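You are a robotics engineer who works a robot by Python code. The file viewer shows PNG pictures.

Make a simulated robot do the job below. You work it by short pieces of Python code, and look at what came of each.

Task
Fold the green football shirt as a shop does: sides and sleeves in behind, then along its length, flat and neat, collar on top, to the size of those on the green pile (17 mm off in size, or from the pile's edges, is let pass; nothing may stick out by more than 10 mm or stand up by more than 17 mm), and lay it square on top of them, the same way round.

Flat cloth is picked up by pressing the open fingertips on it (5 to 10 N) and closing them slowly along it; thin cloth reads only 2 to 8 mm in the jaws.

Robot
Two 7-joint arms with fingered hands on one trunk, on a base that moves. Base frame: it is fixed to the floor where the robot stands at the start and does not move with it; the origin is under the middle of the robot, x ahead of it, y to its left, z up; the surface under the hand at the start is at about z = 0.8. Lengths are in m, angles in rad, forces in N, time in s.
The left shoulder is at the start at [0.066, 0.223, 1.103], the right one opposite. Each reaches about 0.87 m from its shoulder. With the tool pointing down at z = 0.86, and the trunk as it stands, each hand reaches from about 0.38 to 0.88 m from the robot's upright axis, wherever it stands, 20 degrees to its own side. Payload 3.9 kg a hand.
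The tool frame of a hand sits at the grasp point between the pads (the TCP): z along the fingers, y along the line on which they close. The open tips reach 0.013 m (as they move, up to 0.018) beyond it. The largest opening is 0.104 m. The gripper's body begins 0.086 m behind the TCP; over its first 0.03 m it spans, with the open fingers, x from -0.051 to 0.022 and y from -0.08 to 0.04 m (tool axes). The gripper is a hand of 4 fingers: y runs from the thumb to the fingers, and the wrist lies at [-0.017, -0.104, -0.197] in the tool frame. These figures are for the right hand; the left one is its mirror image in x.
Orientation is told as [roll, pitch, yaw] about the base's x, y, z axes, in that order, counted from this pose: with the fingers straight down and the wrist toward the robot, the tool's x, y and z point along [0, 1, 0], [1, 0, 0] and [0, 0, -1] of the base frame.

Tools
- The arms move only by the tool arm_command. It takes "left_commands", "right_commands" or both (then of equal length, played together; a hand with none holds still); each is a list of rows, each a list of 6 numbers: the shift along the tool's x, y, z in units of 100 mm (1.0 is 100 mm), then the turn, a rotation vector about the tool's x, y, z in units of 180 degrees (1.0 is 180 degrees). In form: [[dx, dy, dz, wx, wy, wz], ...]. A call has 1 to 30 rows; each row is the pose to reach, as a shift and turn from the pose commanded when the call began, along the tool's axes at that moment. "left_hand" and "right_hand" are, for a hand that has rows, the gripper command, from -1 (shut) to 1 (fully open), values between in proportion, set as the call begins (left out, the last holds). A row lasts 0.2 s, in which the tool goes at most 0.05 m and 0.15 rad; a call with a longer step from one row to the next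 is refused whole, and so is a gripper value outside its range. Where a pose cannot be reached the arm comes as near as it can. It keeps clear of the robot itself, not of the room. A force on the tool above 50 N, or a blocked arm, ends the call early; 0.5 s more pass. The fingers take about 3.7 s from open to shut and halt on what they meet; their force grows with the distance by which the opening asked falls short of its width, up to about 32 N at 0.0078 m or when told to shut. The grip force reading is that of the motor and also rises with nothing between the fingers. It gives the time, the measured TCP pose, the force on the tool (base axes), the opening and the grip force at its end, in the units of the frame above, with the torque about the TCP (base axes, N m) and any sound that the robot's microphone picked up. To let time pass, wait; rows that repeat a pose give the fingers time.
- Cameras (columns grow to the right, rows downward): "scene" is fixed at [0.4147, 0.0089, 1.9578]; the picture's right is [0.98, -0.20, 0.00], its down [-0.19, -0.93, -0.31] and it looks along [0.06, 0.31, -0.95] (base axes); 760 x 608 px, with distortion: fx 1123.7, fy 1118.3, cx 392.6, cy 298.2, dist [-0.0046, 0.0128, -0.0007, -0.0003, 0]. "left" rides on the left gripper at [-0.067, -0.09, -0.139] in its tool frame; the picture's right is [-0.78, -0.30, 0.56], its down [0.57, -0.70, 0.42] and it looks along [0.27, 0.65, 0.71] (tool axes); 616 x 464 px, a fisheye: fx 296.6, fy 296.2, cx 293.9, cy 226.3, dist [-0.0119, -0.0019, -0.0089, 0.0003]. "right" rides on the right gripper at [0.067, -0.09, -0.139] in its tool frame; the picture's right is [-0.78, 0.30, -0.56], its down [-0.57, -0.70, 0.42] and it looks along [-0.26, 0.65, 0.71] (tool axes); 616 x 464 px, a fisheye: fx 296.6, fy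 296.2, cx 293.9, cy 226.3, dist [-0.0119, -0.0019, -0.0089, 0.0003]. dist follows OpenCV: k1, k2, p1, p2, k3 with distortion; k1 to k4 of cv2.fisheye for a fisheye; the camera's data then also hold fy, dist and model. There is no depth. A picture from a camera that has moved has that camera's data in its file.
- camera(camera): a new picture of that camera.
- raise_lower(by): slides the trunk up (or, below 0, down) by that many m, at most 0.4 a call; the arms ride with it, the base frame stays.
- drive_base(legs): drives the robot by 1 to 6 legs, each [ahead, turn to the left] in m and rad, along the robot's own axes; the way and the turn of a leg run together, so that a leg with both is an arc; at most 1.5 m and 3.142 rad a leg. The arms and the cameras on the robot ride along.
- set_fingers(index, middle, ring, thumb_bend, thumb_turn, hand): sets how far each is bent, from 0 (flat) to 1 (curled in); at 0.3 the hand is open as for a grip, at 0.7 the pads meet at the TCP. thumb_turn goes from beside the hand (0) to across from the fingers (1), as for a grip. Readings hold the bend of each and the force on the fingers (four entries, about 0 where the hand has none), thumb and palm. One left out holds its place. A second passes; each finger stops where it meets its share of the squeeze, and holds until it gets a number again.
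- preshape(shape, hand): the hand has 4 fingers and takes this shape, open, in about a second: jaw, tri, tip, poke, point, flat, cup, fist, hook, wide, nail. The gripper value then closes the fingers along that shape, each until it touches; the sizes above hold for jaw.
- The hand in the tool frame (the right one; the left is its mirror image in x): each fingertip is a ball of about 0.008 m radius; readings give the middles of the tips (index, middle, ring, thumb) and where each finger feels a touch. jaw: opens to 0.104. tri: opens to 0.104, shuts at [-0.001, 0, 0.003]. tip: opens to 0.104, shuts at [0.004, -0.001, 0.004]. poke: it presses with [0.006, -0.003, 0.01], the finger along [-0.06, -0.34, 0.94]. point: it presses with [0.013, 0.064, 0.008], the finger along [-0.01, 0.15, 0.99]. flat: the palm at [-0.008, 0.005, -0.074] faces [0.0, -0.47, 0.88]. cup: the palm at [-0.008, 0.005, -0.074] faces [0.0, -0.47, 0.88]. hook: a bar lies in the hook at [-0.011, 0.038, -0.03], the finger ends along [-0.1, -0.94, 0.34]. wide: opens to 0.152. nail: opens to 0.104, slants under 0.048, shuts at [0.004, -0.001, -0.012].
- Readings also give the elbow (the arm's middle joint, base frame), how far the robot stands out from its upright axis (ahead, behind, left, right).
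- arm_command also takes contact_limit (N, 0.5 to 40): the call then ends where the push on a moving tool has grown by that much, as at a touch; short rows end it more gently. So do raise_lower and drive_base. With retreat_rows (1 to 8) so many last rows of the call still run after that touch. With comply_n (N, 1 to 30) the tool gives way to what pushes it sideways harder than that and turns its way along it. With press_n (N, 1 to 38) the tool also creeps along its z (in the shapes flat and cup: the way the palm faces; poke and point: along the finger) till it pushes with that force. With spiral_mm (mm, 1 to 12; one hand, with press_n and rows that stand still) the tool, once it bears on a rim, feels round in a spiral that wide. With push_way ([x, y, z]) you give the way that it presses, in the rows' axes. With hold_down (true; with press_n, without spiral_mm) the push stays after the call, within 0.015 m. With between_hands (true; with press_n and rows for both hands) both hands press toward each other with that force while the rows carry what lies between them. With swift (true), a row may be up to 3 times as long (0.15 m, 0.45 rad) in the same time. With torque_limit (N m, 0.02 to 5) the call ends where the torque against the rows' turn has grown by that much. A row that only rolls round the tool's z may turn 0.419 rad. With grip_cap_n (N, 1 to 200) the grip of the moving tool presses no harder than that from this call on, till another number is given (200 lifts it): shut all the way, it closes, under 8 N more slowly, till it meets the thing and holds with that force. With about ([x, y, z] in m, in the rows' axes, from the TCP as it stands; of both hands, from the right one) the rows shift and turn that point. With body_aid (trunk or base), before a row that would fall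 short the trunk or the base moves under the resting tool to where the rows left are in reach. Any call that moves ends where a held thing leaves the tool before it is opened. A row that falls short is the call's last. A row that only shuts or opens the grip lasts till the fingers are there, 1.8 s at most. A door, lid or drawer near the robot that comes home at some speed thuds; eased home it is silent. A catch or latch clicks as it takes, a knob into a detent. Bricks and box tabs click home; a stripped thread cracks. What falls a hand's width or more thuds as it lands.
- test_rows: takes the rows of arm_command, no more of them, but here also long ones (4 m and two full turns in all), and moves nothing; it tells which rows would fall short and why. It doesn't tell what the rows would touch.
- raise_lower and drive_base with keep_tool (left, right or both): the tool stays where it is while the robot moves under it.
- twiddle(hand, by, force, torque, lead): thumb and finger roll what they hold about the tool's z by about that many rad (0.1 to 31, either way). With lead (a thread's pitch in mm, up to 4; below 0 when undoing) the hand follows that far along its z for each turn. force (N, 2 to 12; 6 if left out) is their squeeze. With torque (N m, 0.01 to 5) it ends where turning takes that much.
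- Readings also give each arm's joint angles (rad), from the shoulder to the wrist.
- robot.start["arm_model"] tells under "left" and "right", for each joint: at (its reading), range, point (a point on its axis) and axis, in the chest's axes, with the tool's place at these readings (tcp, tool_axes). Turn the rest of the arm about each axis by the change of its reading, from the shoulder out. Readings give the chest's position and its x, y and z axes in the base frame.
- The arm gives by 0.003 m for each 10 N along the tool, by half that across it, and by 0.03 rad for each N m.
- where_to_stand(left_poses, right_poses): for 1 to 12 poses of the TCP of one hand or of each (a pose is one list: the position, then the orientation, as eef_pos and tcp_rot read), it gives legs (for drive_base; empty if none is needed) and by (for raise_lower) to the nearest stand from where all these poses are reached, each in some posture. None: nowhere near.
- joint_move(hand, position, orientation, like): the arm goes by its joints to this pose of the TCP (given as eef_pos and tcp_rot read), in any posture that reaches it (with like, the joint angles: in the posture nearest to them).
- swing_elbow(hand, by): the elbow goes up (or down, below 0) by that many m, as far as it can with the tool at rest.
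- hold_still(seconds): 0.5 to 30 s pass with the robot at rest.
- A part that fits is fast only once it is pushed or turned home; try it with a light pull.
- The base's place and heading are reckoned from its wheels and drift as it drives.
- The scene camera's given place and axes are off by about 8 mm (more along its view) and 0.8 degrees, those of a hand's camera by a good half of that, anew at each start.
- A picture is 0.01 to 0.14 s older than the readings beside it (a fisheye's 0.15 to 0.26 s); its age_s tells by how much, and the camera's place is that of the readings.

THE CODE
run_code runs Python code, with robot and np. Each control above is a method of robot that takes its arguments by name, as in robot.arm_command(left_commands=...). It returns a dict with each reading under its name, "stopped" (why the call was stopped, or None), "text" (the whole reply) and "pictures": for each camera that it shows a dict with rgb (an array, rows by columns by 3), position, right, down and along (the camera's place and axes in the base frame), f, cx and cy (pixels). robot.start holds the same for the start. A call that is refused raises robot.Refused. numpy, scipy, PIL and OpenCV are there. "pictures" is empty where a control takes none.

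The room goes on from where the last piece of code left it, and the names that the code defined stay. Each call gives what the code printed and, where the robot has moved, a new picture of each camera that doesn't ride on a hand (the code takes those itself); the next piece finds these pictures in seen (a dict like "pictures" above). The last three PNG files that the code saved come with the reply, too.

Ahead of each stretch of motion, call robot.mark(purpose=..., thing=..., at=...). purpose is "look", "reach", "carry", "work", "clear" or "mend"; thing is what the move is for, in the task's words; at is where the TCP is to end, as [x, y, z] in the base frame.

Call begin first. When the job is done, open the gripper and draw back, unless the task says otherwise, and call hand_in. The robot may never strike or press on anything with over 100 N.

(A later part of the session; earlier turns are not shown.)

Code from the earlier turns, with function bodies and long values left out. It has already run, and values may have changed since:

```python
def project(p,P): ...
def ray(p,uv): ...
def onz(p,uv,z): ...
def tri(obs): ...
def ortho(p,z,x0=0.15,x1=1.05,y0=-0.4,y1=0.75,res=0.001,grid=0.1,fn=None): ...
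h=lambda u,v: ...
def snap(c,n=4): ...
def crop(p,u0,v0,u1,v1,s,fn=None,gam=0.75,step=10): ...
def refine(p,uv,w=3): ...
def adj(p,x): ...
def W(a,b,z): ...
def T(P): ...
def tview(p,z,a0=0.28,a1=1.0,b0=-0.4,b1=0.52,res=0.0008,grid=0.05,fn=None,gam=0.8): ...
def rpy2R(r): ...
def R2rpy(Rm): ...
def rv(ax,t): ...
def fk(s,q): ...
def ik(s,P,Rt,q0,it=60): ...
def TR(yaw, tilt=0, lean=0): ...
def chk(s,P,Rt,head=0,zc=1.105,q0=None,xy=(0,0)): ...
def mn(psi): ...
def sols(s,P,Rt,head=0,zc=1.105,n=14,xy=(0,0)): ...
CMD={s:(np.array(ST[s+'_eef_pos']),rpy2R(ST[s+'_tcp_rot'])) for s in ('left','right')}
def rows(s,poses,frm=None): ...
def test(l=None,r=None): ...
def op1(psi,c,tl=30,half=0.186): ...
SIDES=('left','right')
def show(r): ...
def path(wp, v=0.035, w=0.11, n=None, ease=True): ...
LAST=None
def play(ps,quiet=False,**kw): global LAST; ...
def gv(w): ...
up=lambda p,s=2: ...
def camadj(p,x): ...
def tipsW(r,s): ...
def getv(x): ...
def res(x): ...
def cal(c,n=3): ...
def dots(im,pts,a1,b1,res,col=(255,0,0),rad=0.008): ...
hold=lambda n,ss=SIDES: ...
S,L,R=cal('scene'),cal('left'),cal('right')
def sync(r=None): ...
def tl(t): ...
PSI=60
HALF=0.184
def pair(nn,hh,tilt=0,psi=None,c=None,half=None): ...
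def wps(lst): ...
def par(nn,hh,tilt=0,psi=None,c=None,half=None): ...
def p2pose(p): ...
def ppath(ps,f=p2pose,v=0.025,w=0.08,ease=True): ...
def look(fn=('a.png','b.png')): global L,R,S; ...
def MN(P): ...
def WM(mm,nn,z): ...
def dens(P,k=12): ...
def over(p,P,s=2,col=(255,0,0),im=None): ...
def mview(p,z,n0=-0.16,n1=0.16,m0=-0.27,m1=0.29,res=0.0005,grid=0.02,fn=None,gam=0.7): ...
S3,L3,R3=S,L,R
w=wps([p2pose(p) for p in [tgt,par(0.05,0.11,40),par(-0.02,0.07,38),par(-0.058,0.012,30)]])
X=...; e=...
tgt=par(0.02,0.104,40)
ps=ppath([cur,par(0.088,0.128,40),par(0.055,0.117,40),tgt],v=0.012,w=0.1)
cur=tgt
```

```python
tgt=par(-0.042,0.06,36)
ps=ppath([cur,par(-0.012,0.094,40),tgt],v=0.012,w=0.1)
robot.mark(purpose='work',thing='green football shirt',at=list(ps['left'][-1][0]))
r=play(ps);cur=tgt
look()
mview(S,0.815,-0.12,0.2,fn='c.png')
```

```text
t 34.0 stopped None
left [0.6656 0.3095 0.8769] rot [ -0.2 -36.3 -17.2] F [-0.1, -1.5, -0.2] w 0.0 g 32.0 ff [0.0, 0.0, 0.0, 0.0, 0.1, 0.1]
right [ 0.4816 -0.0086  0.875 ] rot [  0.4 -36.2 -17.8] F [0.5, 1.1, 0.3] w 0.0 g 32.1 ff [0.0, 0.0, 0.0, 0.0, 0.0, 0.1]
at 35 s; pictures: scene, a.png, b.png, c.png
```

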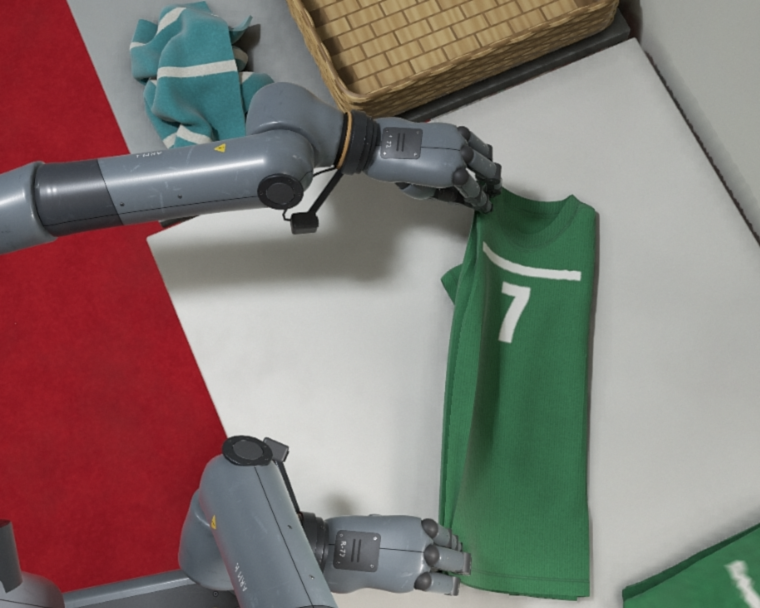

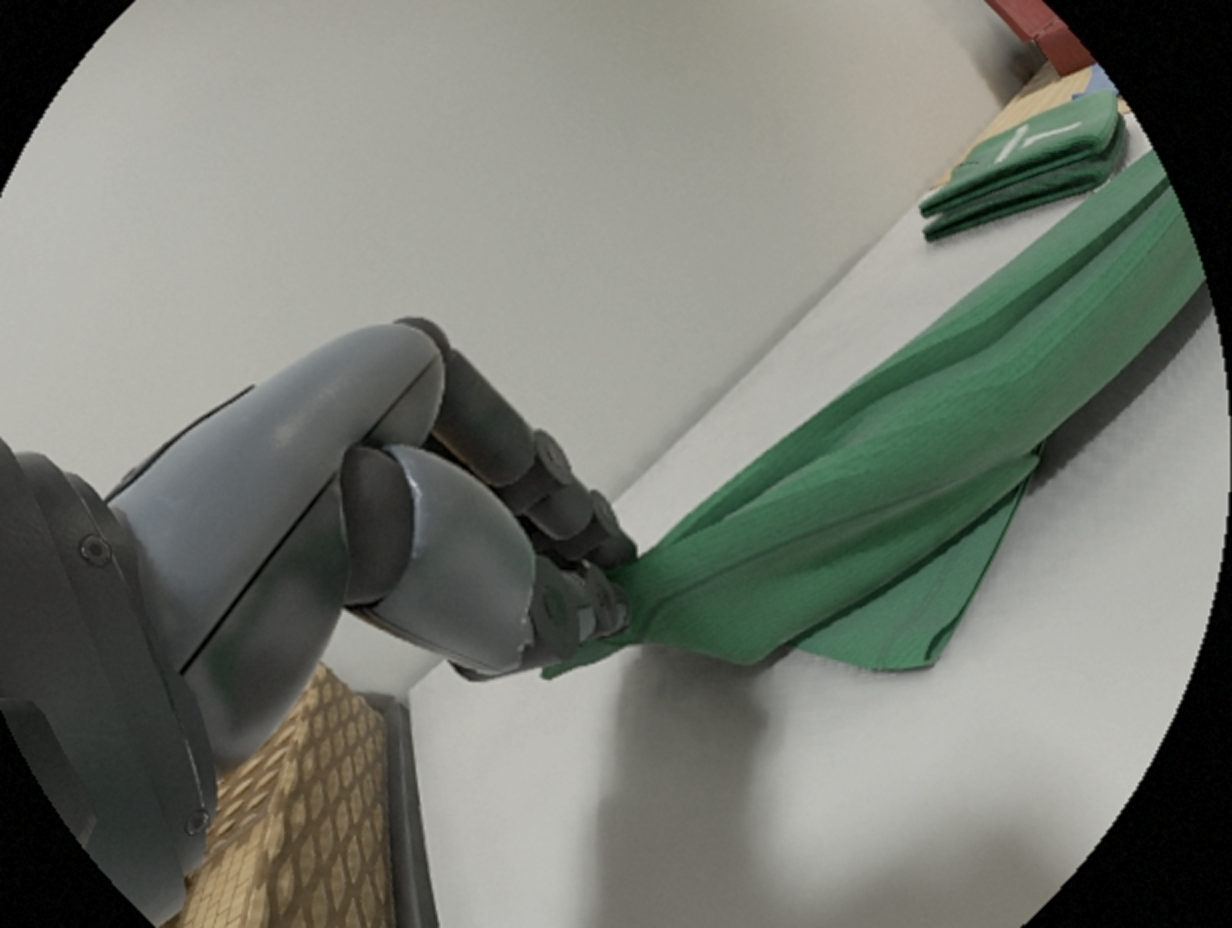

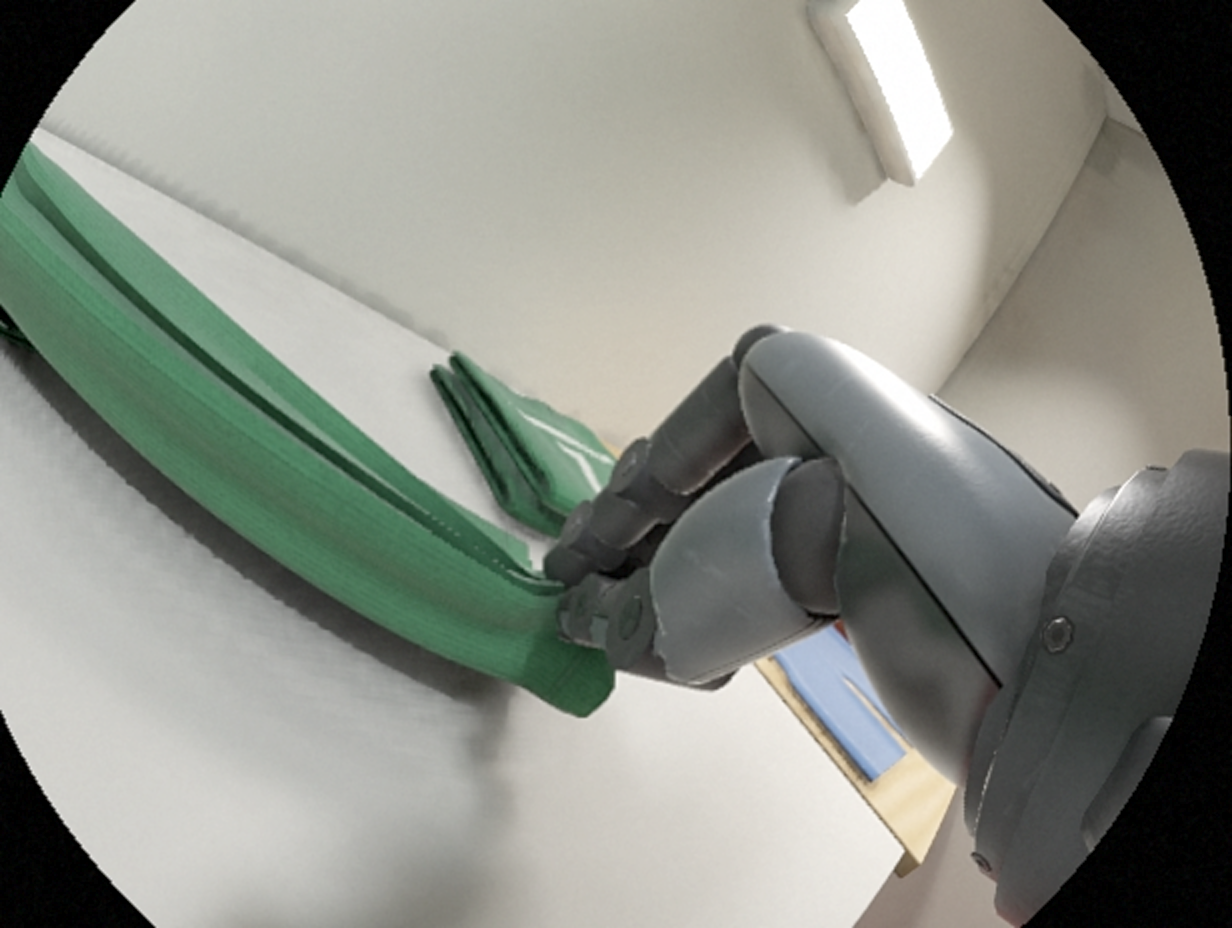

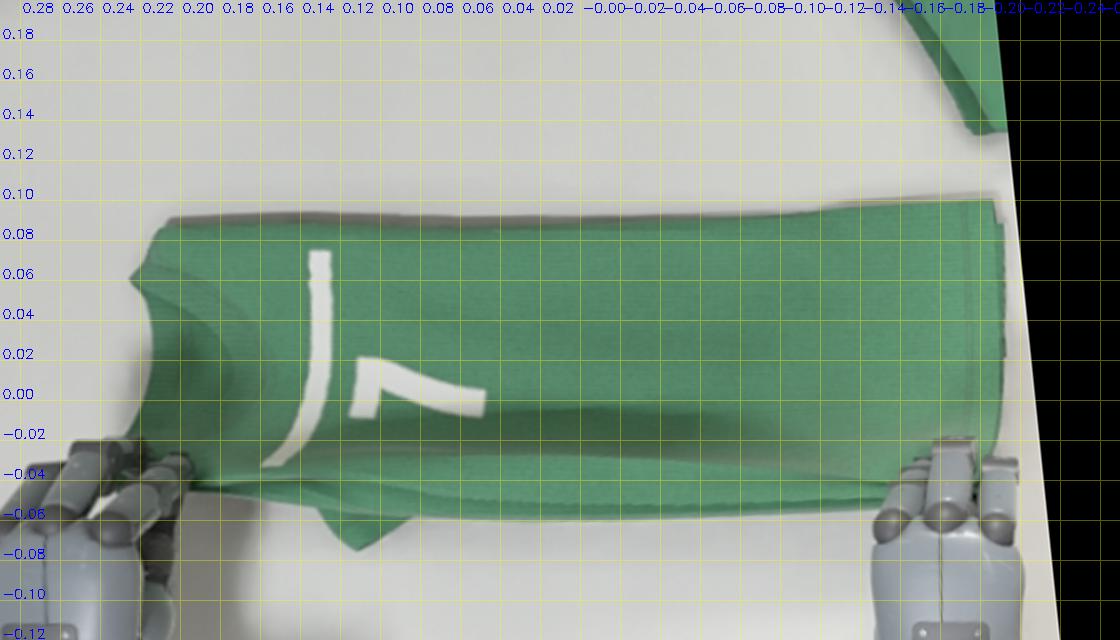

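```python
def par2(nl,nr,hh,tilt): return par((nl+nr)/2,hh,tilt,PSI+np.degrees(np.arctan2(nr-nl,2*HALF)))
tgt=par2(-0.069,-0.055,0.02,30)
print({s:MN(p[0]).round(3) for s,p in p2pose(tgt).items()})
ps=ppath([cur,par2(-0.06,-0.051,0.04,33),tgt],v=0.01,w=0.1)
robot.mark(purpose='work',thing='green football shirt',at=list(ps['left'][-1][0]))
r=play(ps,contact_limit=6);cur=tgt
look()
mview(S,0.815,-0.14,0.16,fn='c.png')
```

```text
{'left': array([ 0.182, -0.069,  0.837]), 'right': array([-0.186, -0.055,  0.837])}
t 37.5 stopped None
left [0.6408 0.3214 0.8366] rot [  0.4 -30.3 -15.7] F [-0.3, -1.4, 0.0] w 0.0 g 31.7 ff [0.0, 0.0, 0.1, 0.0, 0.0, 0.0]
right [ 0.4689 -0.004   0.8359] rot [  0.  -30.4 -15.5] F [0.4, 1.3, 0.4] w 0.0 g 31.6 ff [0.0, 0.1, 0.1, 0.1, 0.1, 0.1]
at 38 s; pictures: scene, a.png, b.png, c.png
```

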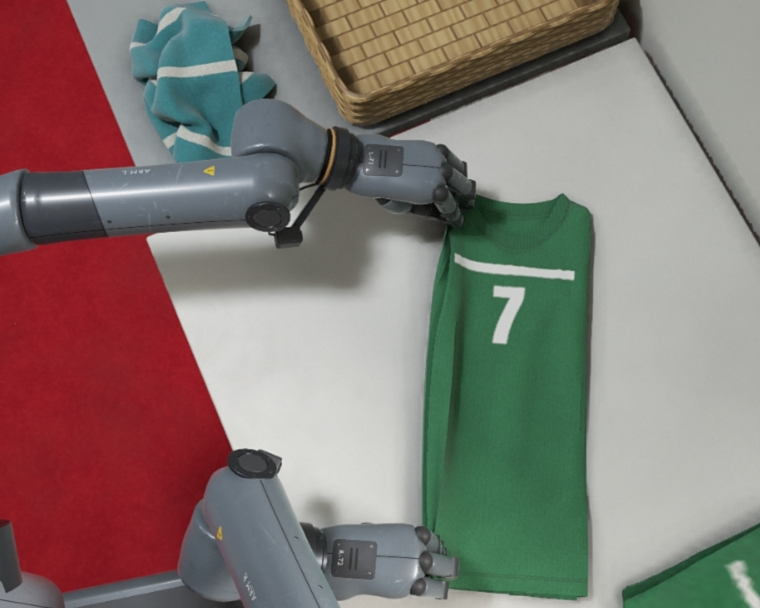

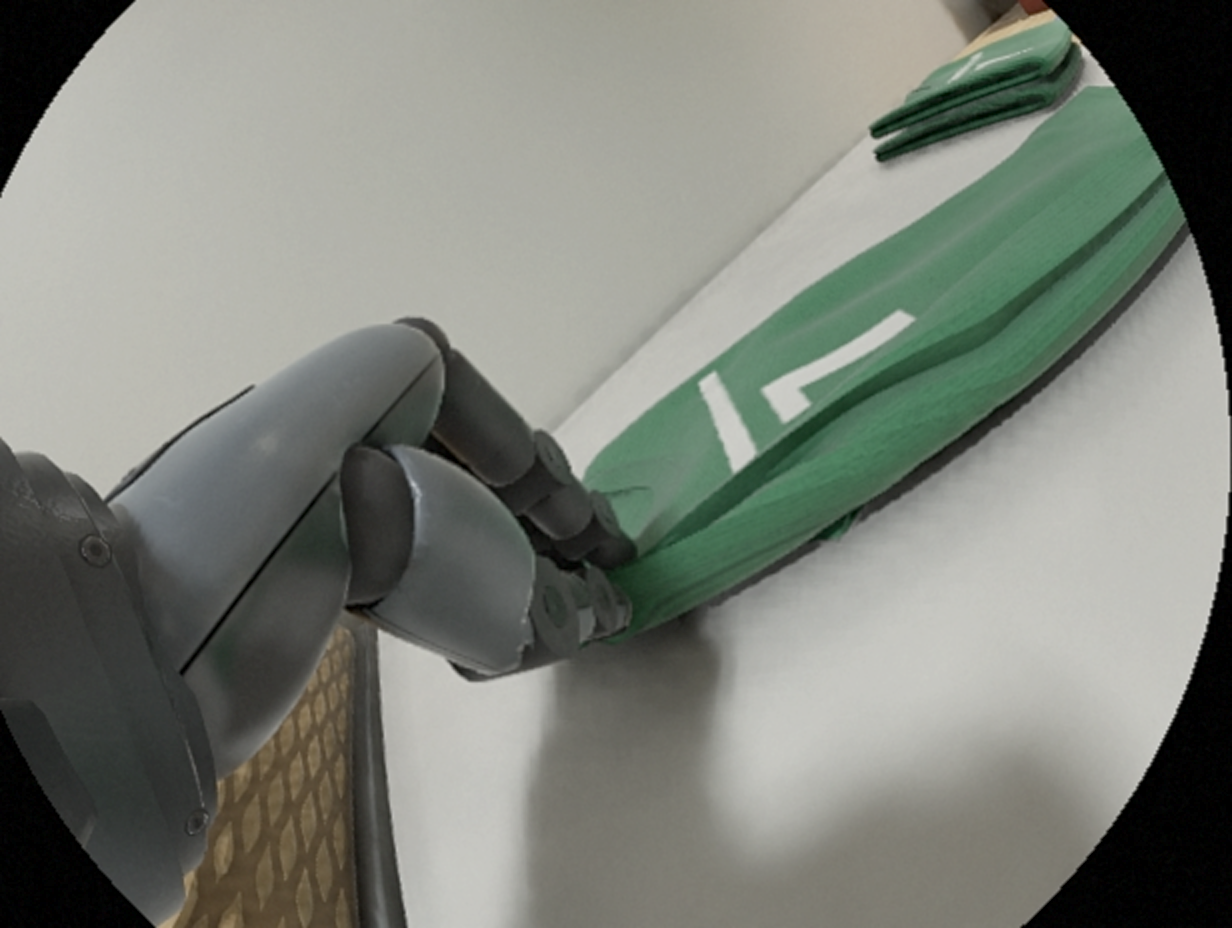

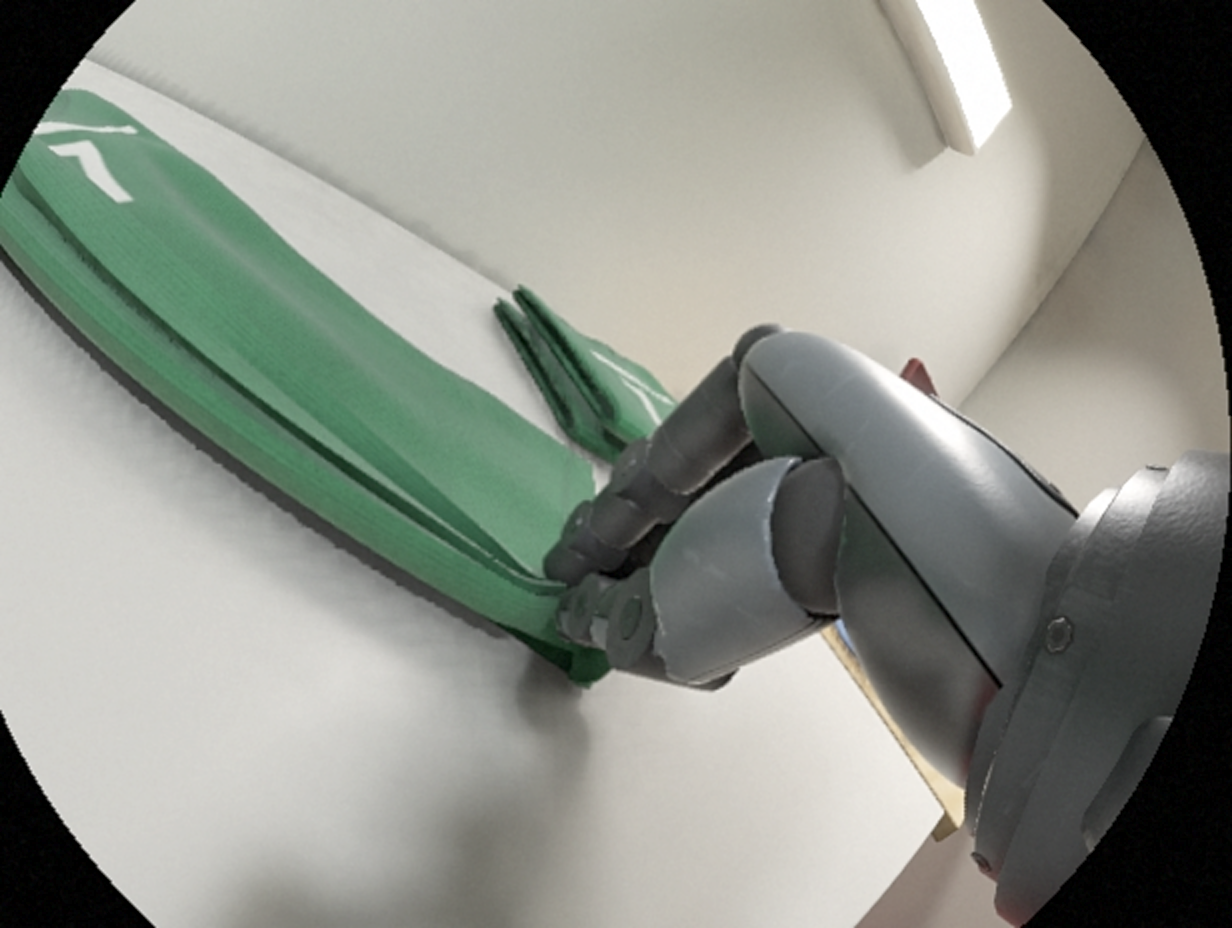

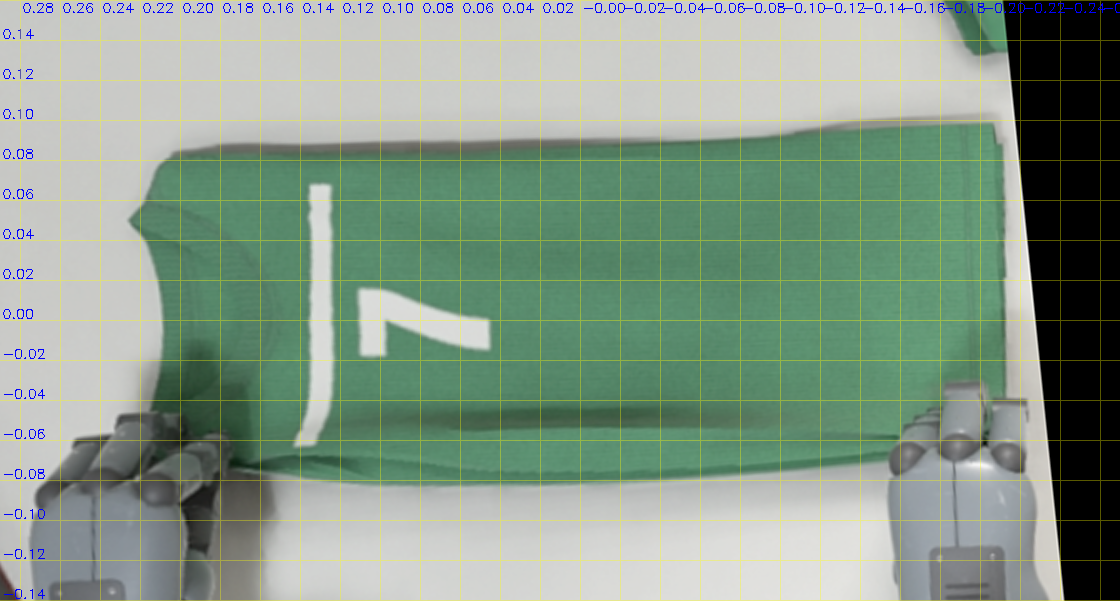

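```python
Rr=cal('right',6);Ll=cal('left',6)
crop(Rr,200,250,340,370,8,'a.png',gam=0.5)
crop(Ll,270,220,450,350,7,'b.png',gam=0.5)
for uv in [(293,342),(286,327),(257,317),(303,335)]:
    print(uv,MN(onz(Rr,uv,0.806)).round(3),MN(onz(Rr,uv,0.82)).round(3))
print(MN(tipsW(LAST,'right')).round(3))
```

```text
(293, 342) [-0.21  -0.062  0.806] [-0.198 -0.081  0.82 ]
(286, 327) [-0.204 -0.051  0.806] [-0.193 -0.071  0.82 ]
(257, 317) [-0.181 -0.059  0.806] [-0.173 -0.077  0.82 ]
(303, 335) [-0.219 -0.049  0.806] [-0.206 -0.069  0.82 ]
[[-0.18  -0.052  0.834]
 [-0.197 -0.047  0.834]
 [-0.216 -0.054  0.836]
 [-0.19  -0.062  0.828]]
at 38 s; pictures: a.png, b.png
```

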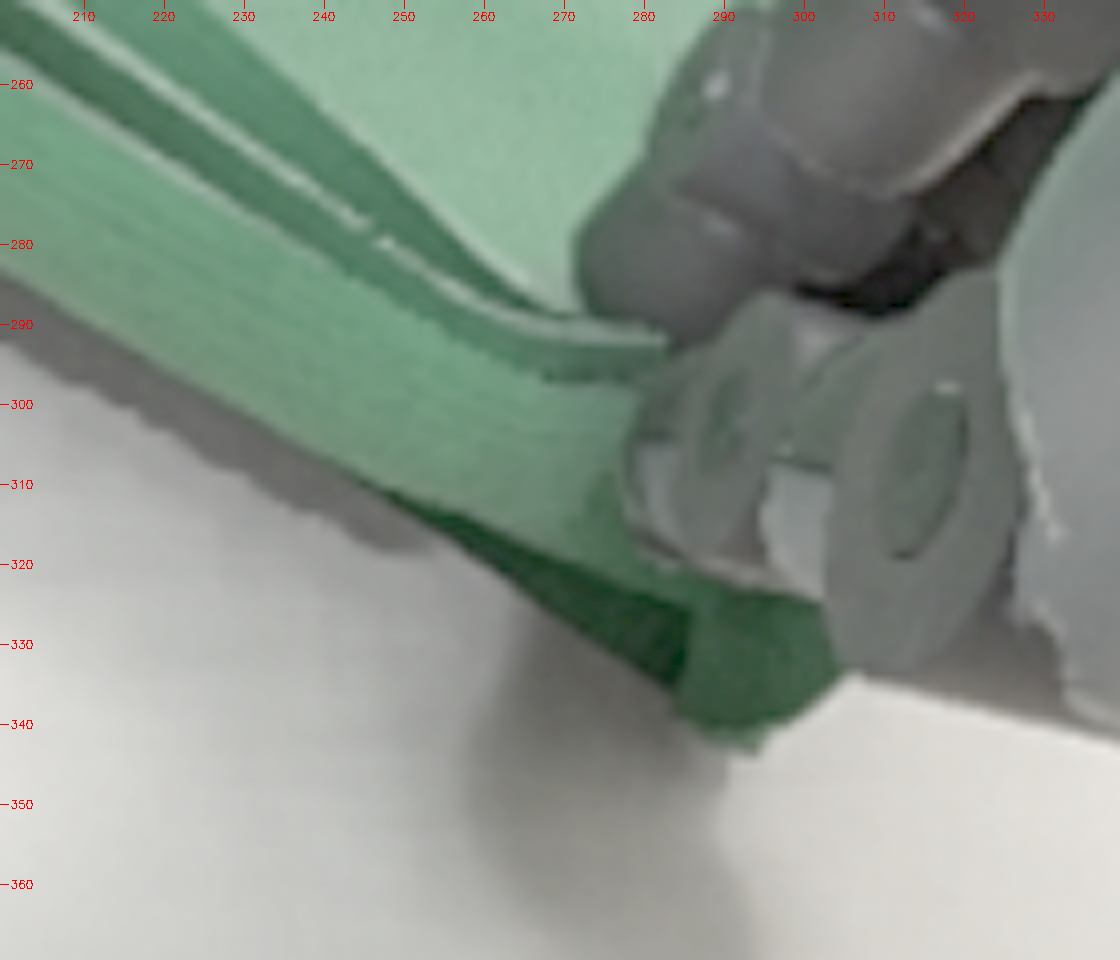

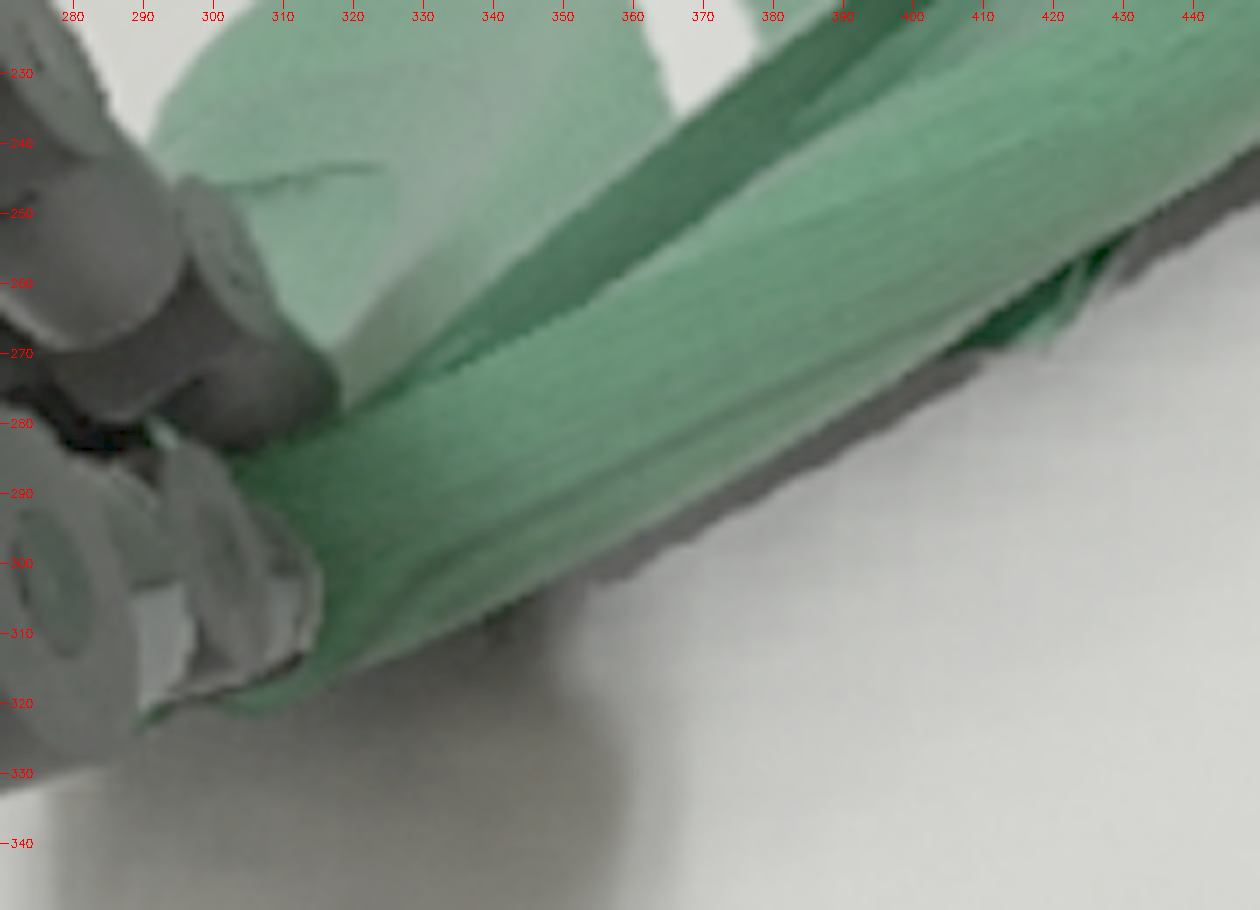

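```python
seq=[cur,par2(-0.052,-0.040,0.05,38),par2(-0.030,-0.014,0.056,40),par2(-0.028,-0.012,0.043,40),par2(-0.043,-0.028,0.031,38),par2(-0.071,-0.057,0.019,32)]
ps=ppath(seq,v=0.009,w=0.08)
print(len(ps['left']),tl(test(ps['left'][::2],ps['right'][::2])))
robot.mark(purpose='mend',thing='green football shirt',at=list(ps['right'][-1][0]))
r=play(ps);cur=seq[-1]
look()
crop(R,200,250,340,370,8,'a.png',gam=0.5)
mview(S,0.815,-0.14,0.16,fn='c.png')
```

```text
18 every row is in reach
t 41.8 stopped None
left [0.6392 0.3221 0.8356] rot [ -0.2 -32.3 -15.2] F [-0.1, -1.4, -0.3] w 0.0 g 32.5 ff [0.0, 0.0, 0.0, 0.1, 0.0, 0.1]
right [ 0.4677 -0.0031  0.8344] rot [  0.  -32.3 -15.2] F [0.9, 1.2, 0.2] w 0.0 g 32.2 ff [0.0, 0.0, 0.0, 0.0, 0.0, 0.1]
at 42 s; pictures: scene, b.png, a.png, c.png
```

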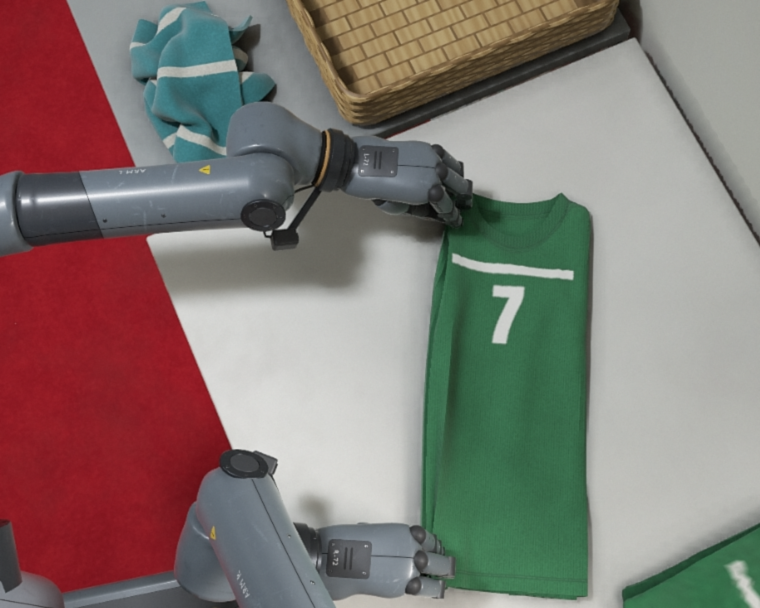

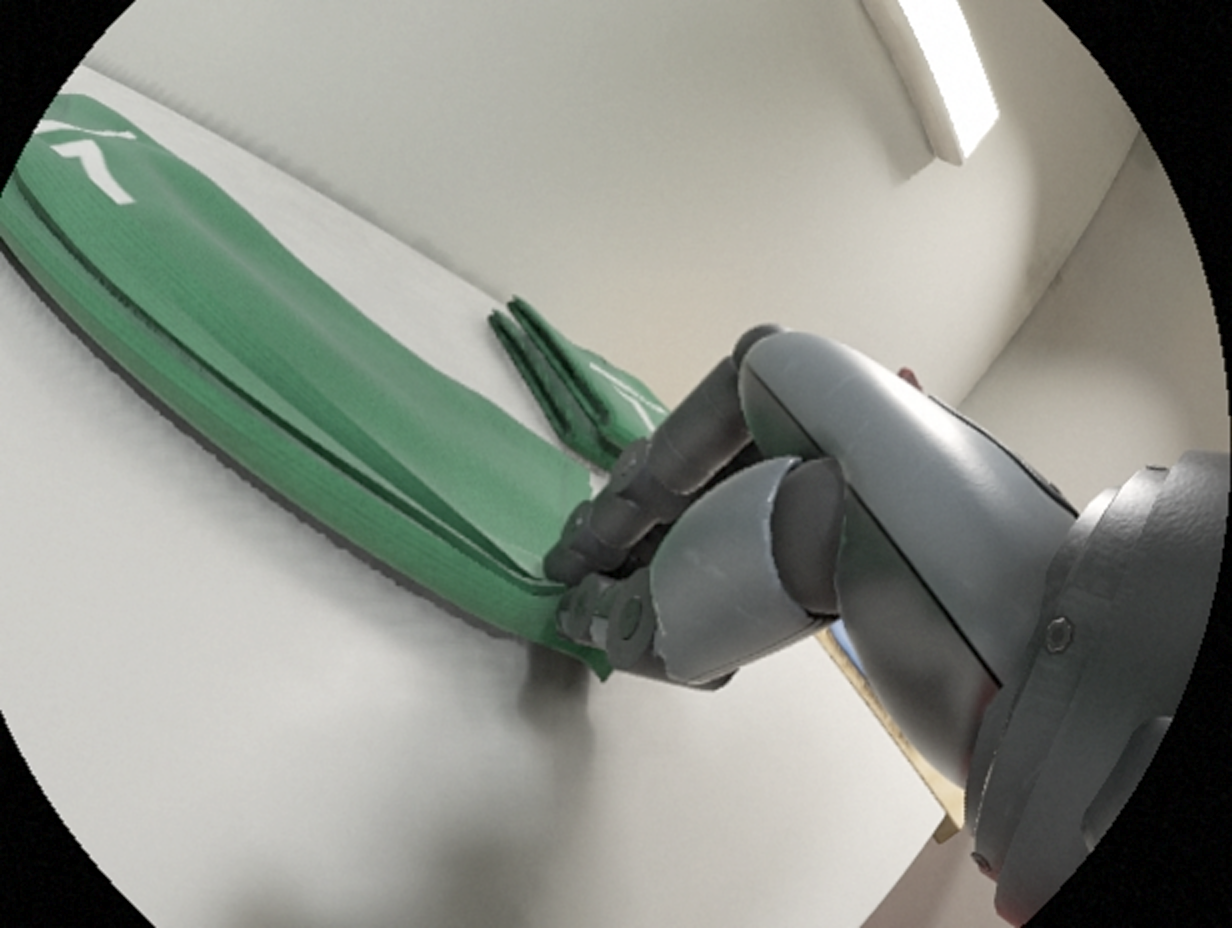

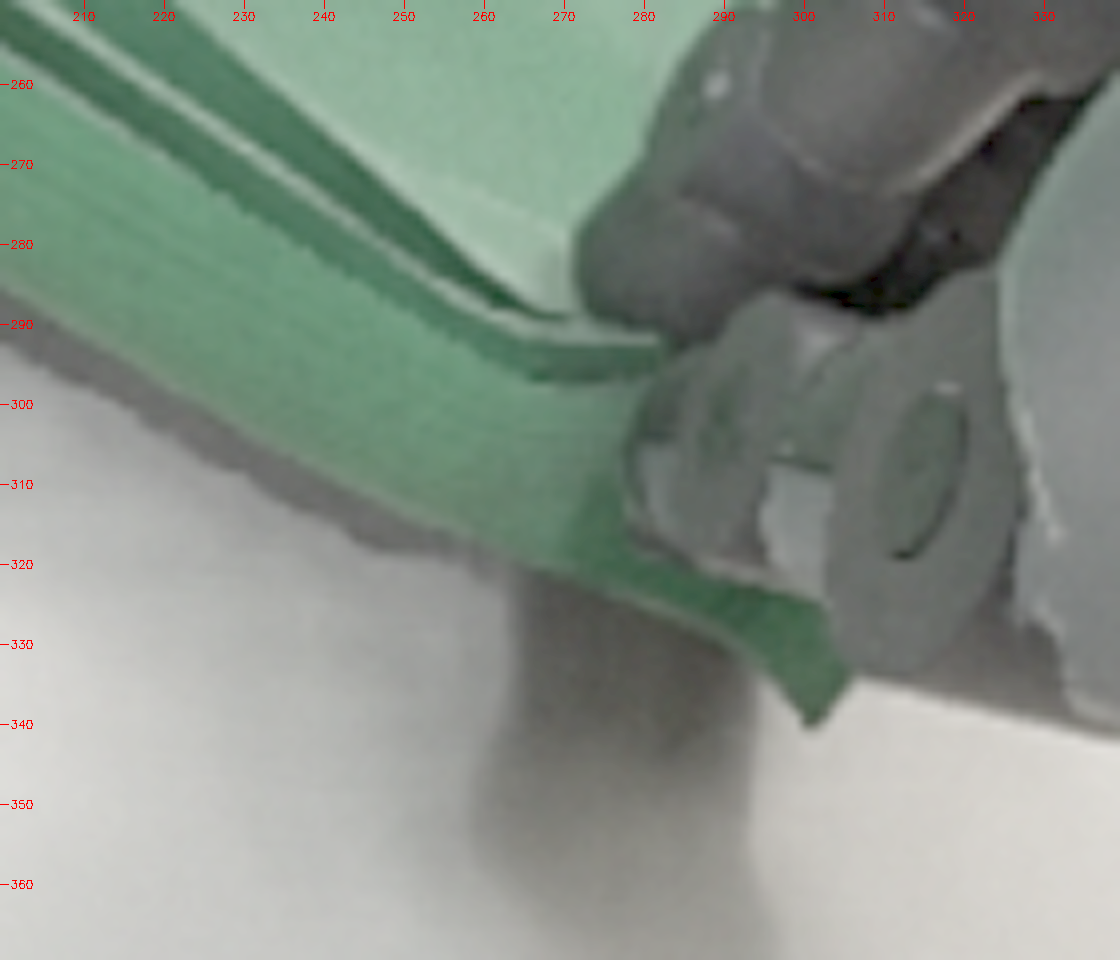

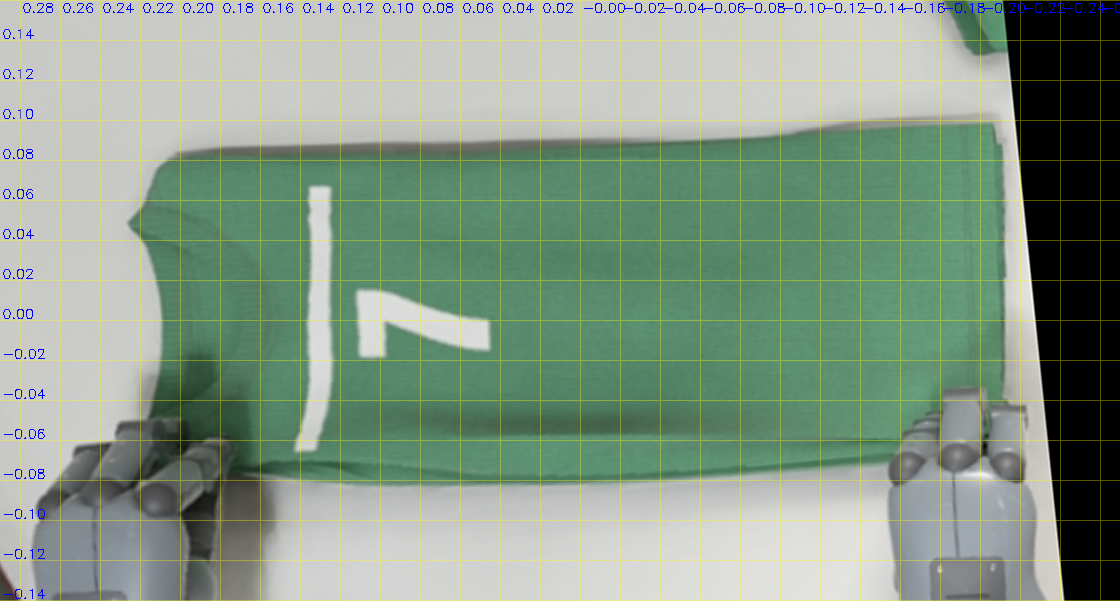

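```python
seq=[cur,par2(-0.080,-0.066,0.021,32),par2(-0.105,-0.091,0.05,28),par2(-0.11,-0.096,0.11,12)]
p1=ppath(seq[:2],v=0.003)
p2=ppath(seq[1:],v=0.016,w=0.1)
ps={s:[CMD[s]]*3+p1[s]+p2[s] for s in SIDES}
print(len(ps['left']),tl(test(ps['left'][::2],ps['right'][::2])))
robot.mark(purpose='clear',thing='green football shirt',at=list(ps['left'][-1][0]))
r=play(ps,left_hand=gv(0.042),right_hand=gv(0.042));cur=seq[-1]
look()
mview(S,0.815,-0.14,0.16,fn='c.png')
```

```text
15 every row is in reach
t 46.2 stopped None
left [0.6045 0.3406 0.9273] rot [  0.1 -12.1 -15.2] F [-0.1, -0.3, -0.1] w 0.0433 g 0.0 ff [0.1, 0.1, 0.0, 0.1, 0.0, 0.1]
right [0.4331 0.0154 0.9254] rot [ -0.1 -12.  -15.2] F [0.2, 0.0, 0.0] w 0.0419 g 0.0 ff [0.0, 0.0, 0.0, 0.1, 0.1, 0.0]
at 46 s; pictures: scene, a.png, b.png, c.png
```

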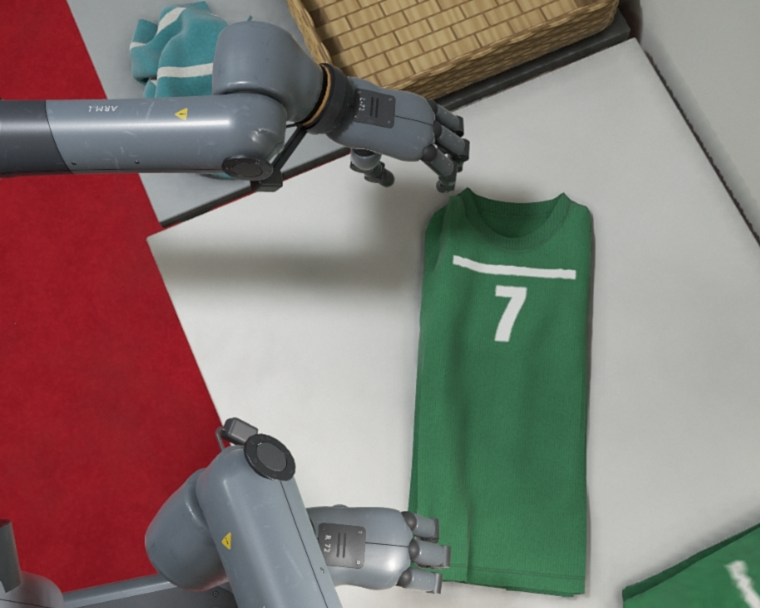

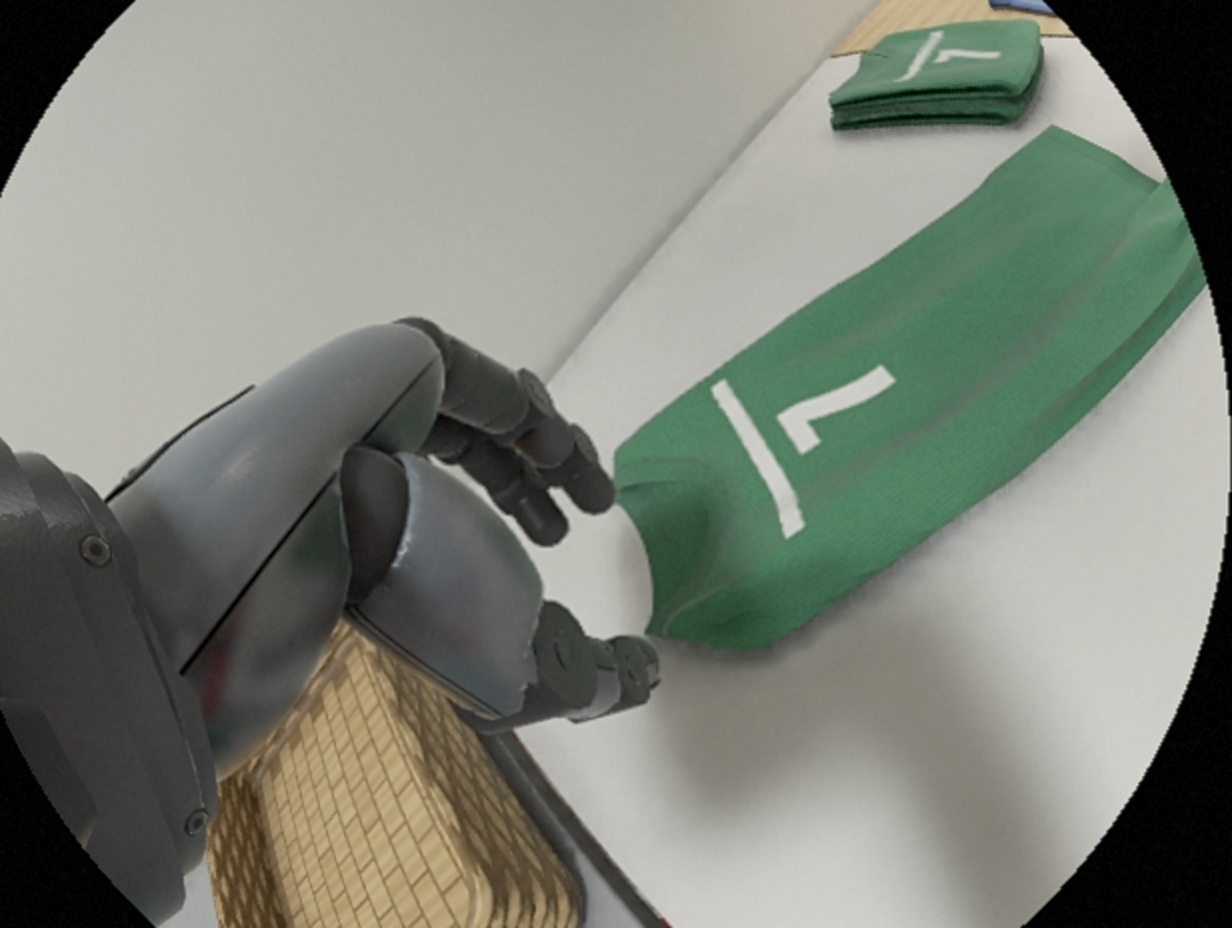

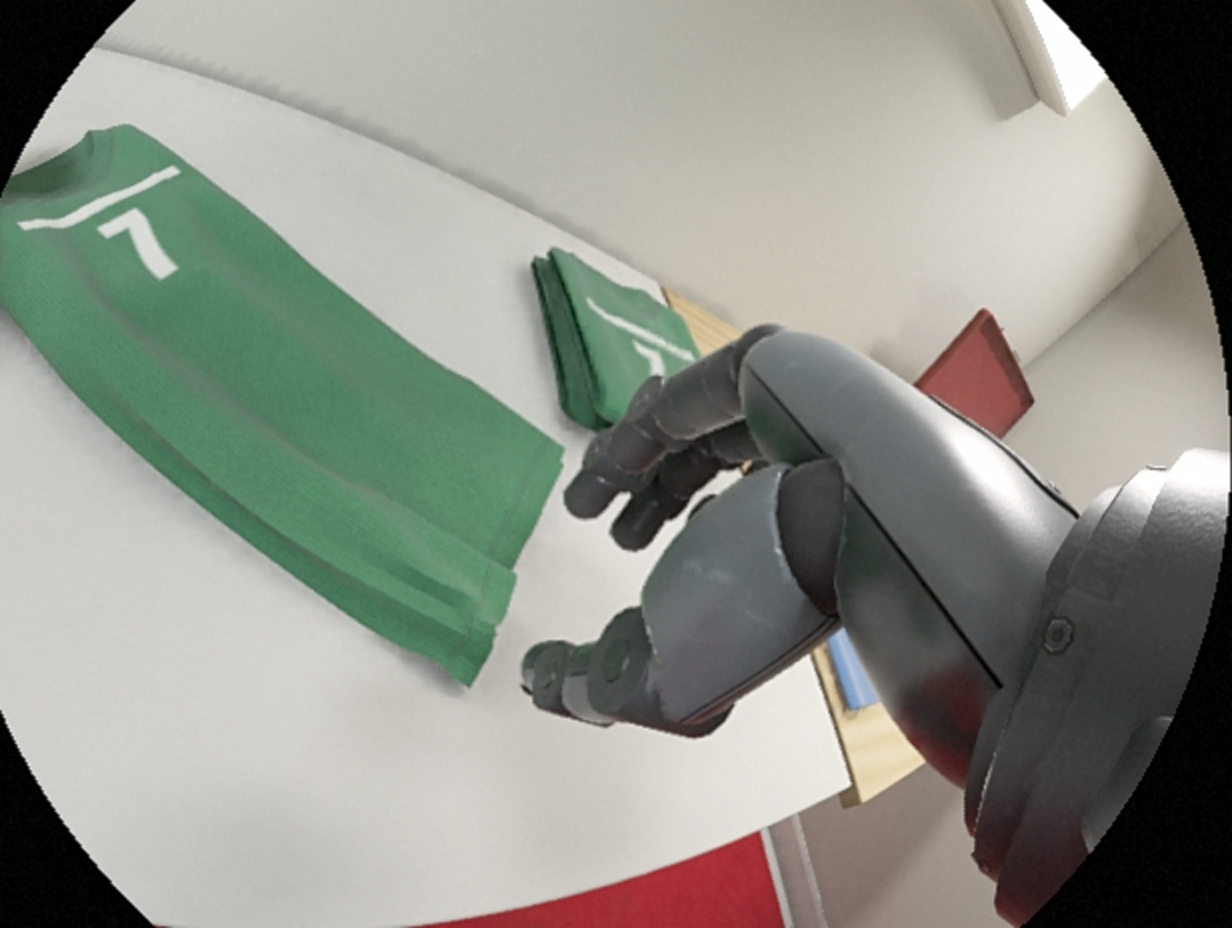

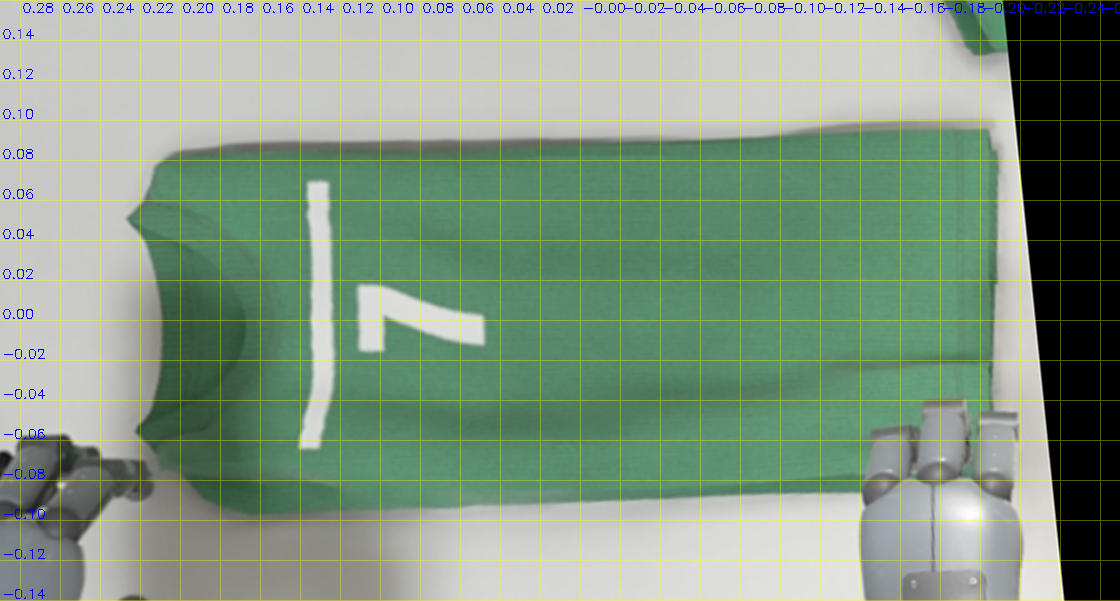

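```python
S5,L5,R5=cal('scene',6),cal('left',6),cal('right',6)
crop(L5,295,50,616,340,4,'a.png',gam=0.65,step=20)
crop(R5,0,50,300,360,4,'b.png',gam=0.8,step=20)
crop(S5,400,175,610,608,3,'c.png',gam=0.65,step=20)
for nme,o in {'bar far':[(S5,(576,274.5)),(L5,h(719,384)),(R5,h(177,171))],'bar near':[(S5,(453,260)),(L5,h(795,533)),(R5,h(21,226))],'7foot':[(S5,(502,340.5)),(L5,h(888,372)),(R5,h(170,274))],'7top':[(S5,(496,290)),(L5,h(811,448)),(R5,h(103,233))],'collar far':[(S5,(563,193)),(L5,h(616,492)),(R5,h(88,131))],'collar near':[(S5,(468,188)),(L5,h(647,633))],'hem far':[(S5,(586,593)),(L5,h(1052,126)),(R5,h(565,448))]}.items():
    X,e=tri(o);print(nme,MN(X).round(4),np.round(e,4))
```

```text
bar far [0.1288 0.0693 0.8194] [0.0006 0.0008 0.0003]
bar near [ 0.1295 -0.0642  0.8306] [0.0009 0.0008 0.0008]
7foot [ 0.0467 -0.0049  0.8205] [0.0005 0.0006 0.0004]
7top [ 0.1034 -0.015   0.8178] [0.0003 0.0009 0.0006]
collar far [0.2239 0.0497 0.8118] [0.0034 0.0047 0.002 ]
collar near [ 0.2252 -0.0542  0.8055] [0.0004 0.0004]
hem far [-0.2039  0.0962  0.8165] [0.0011 0.0018 0.0012]
at 46 s; pictures: a.png, b.png, c.png
```

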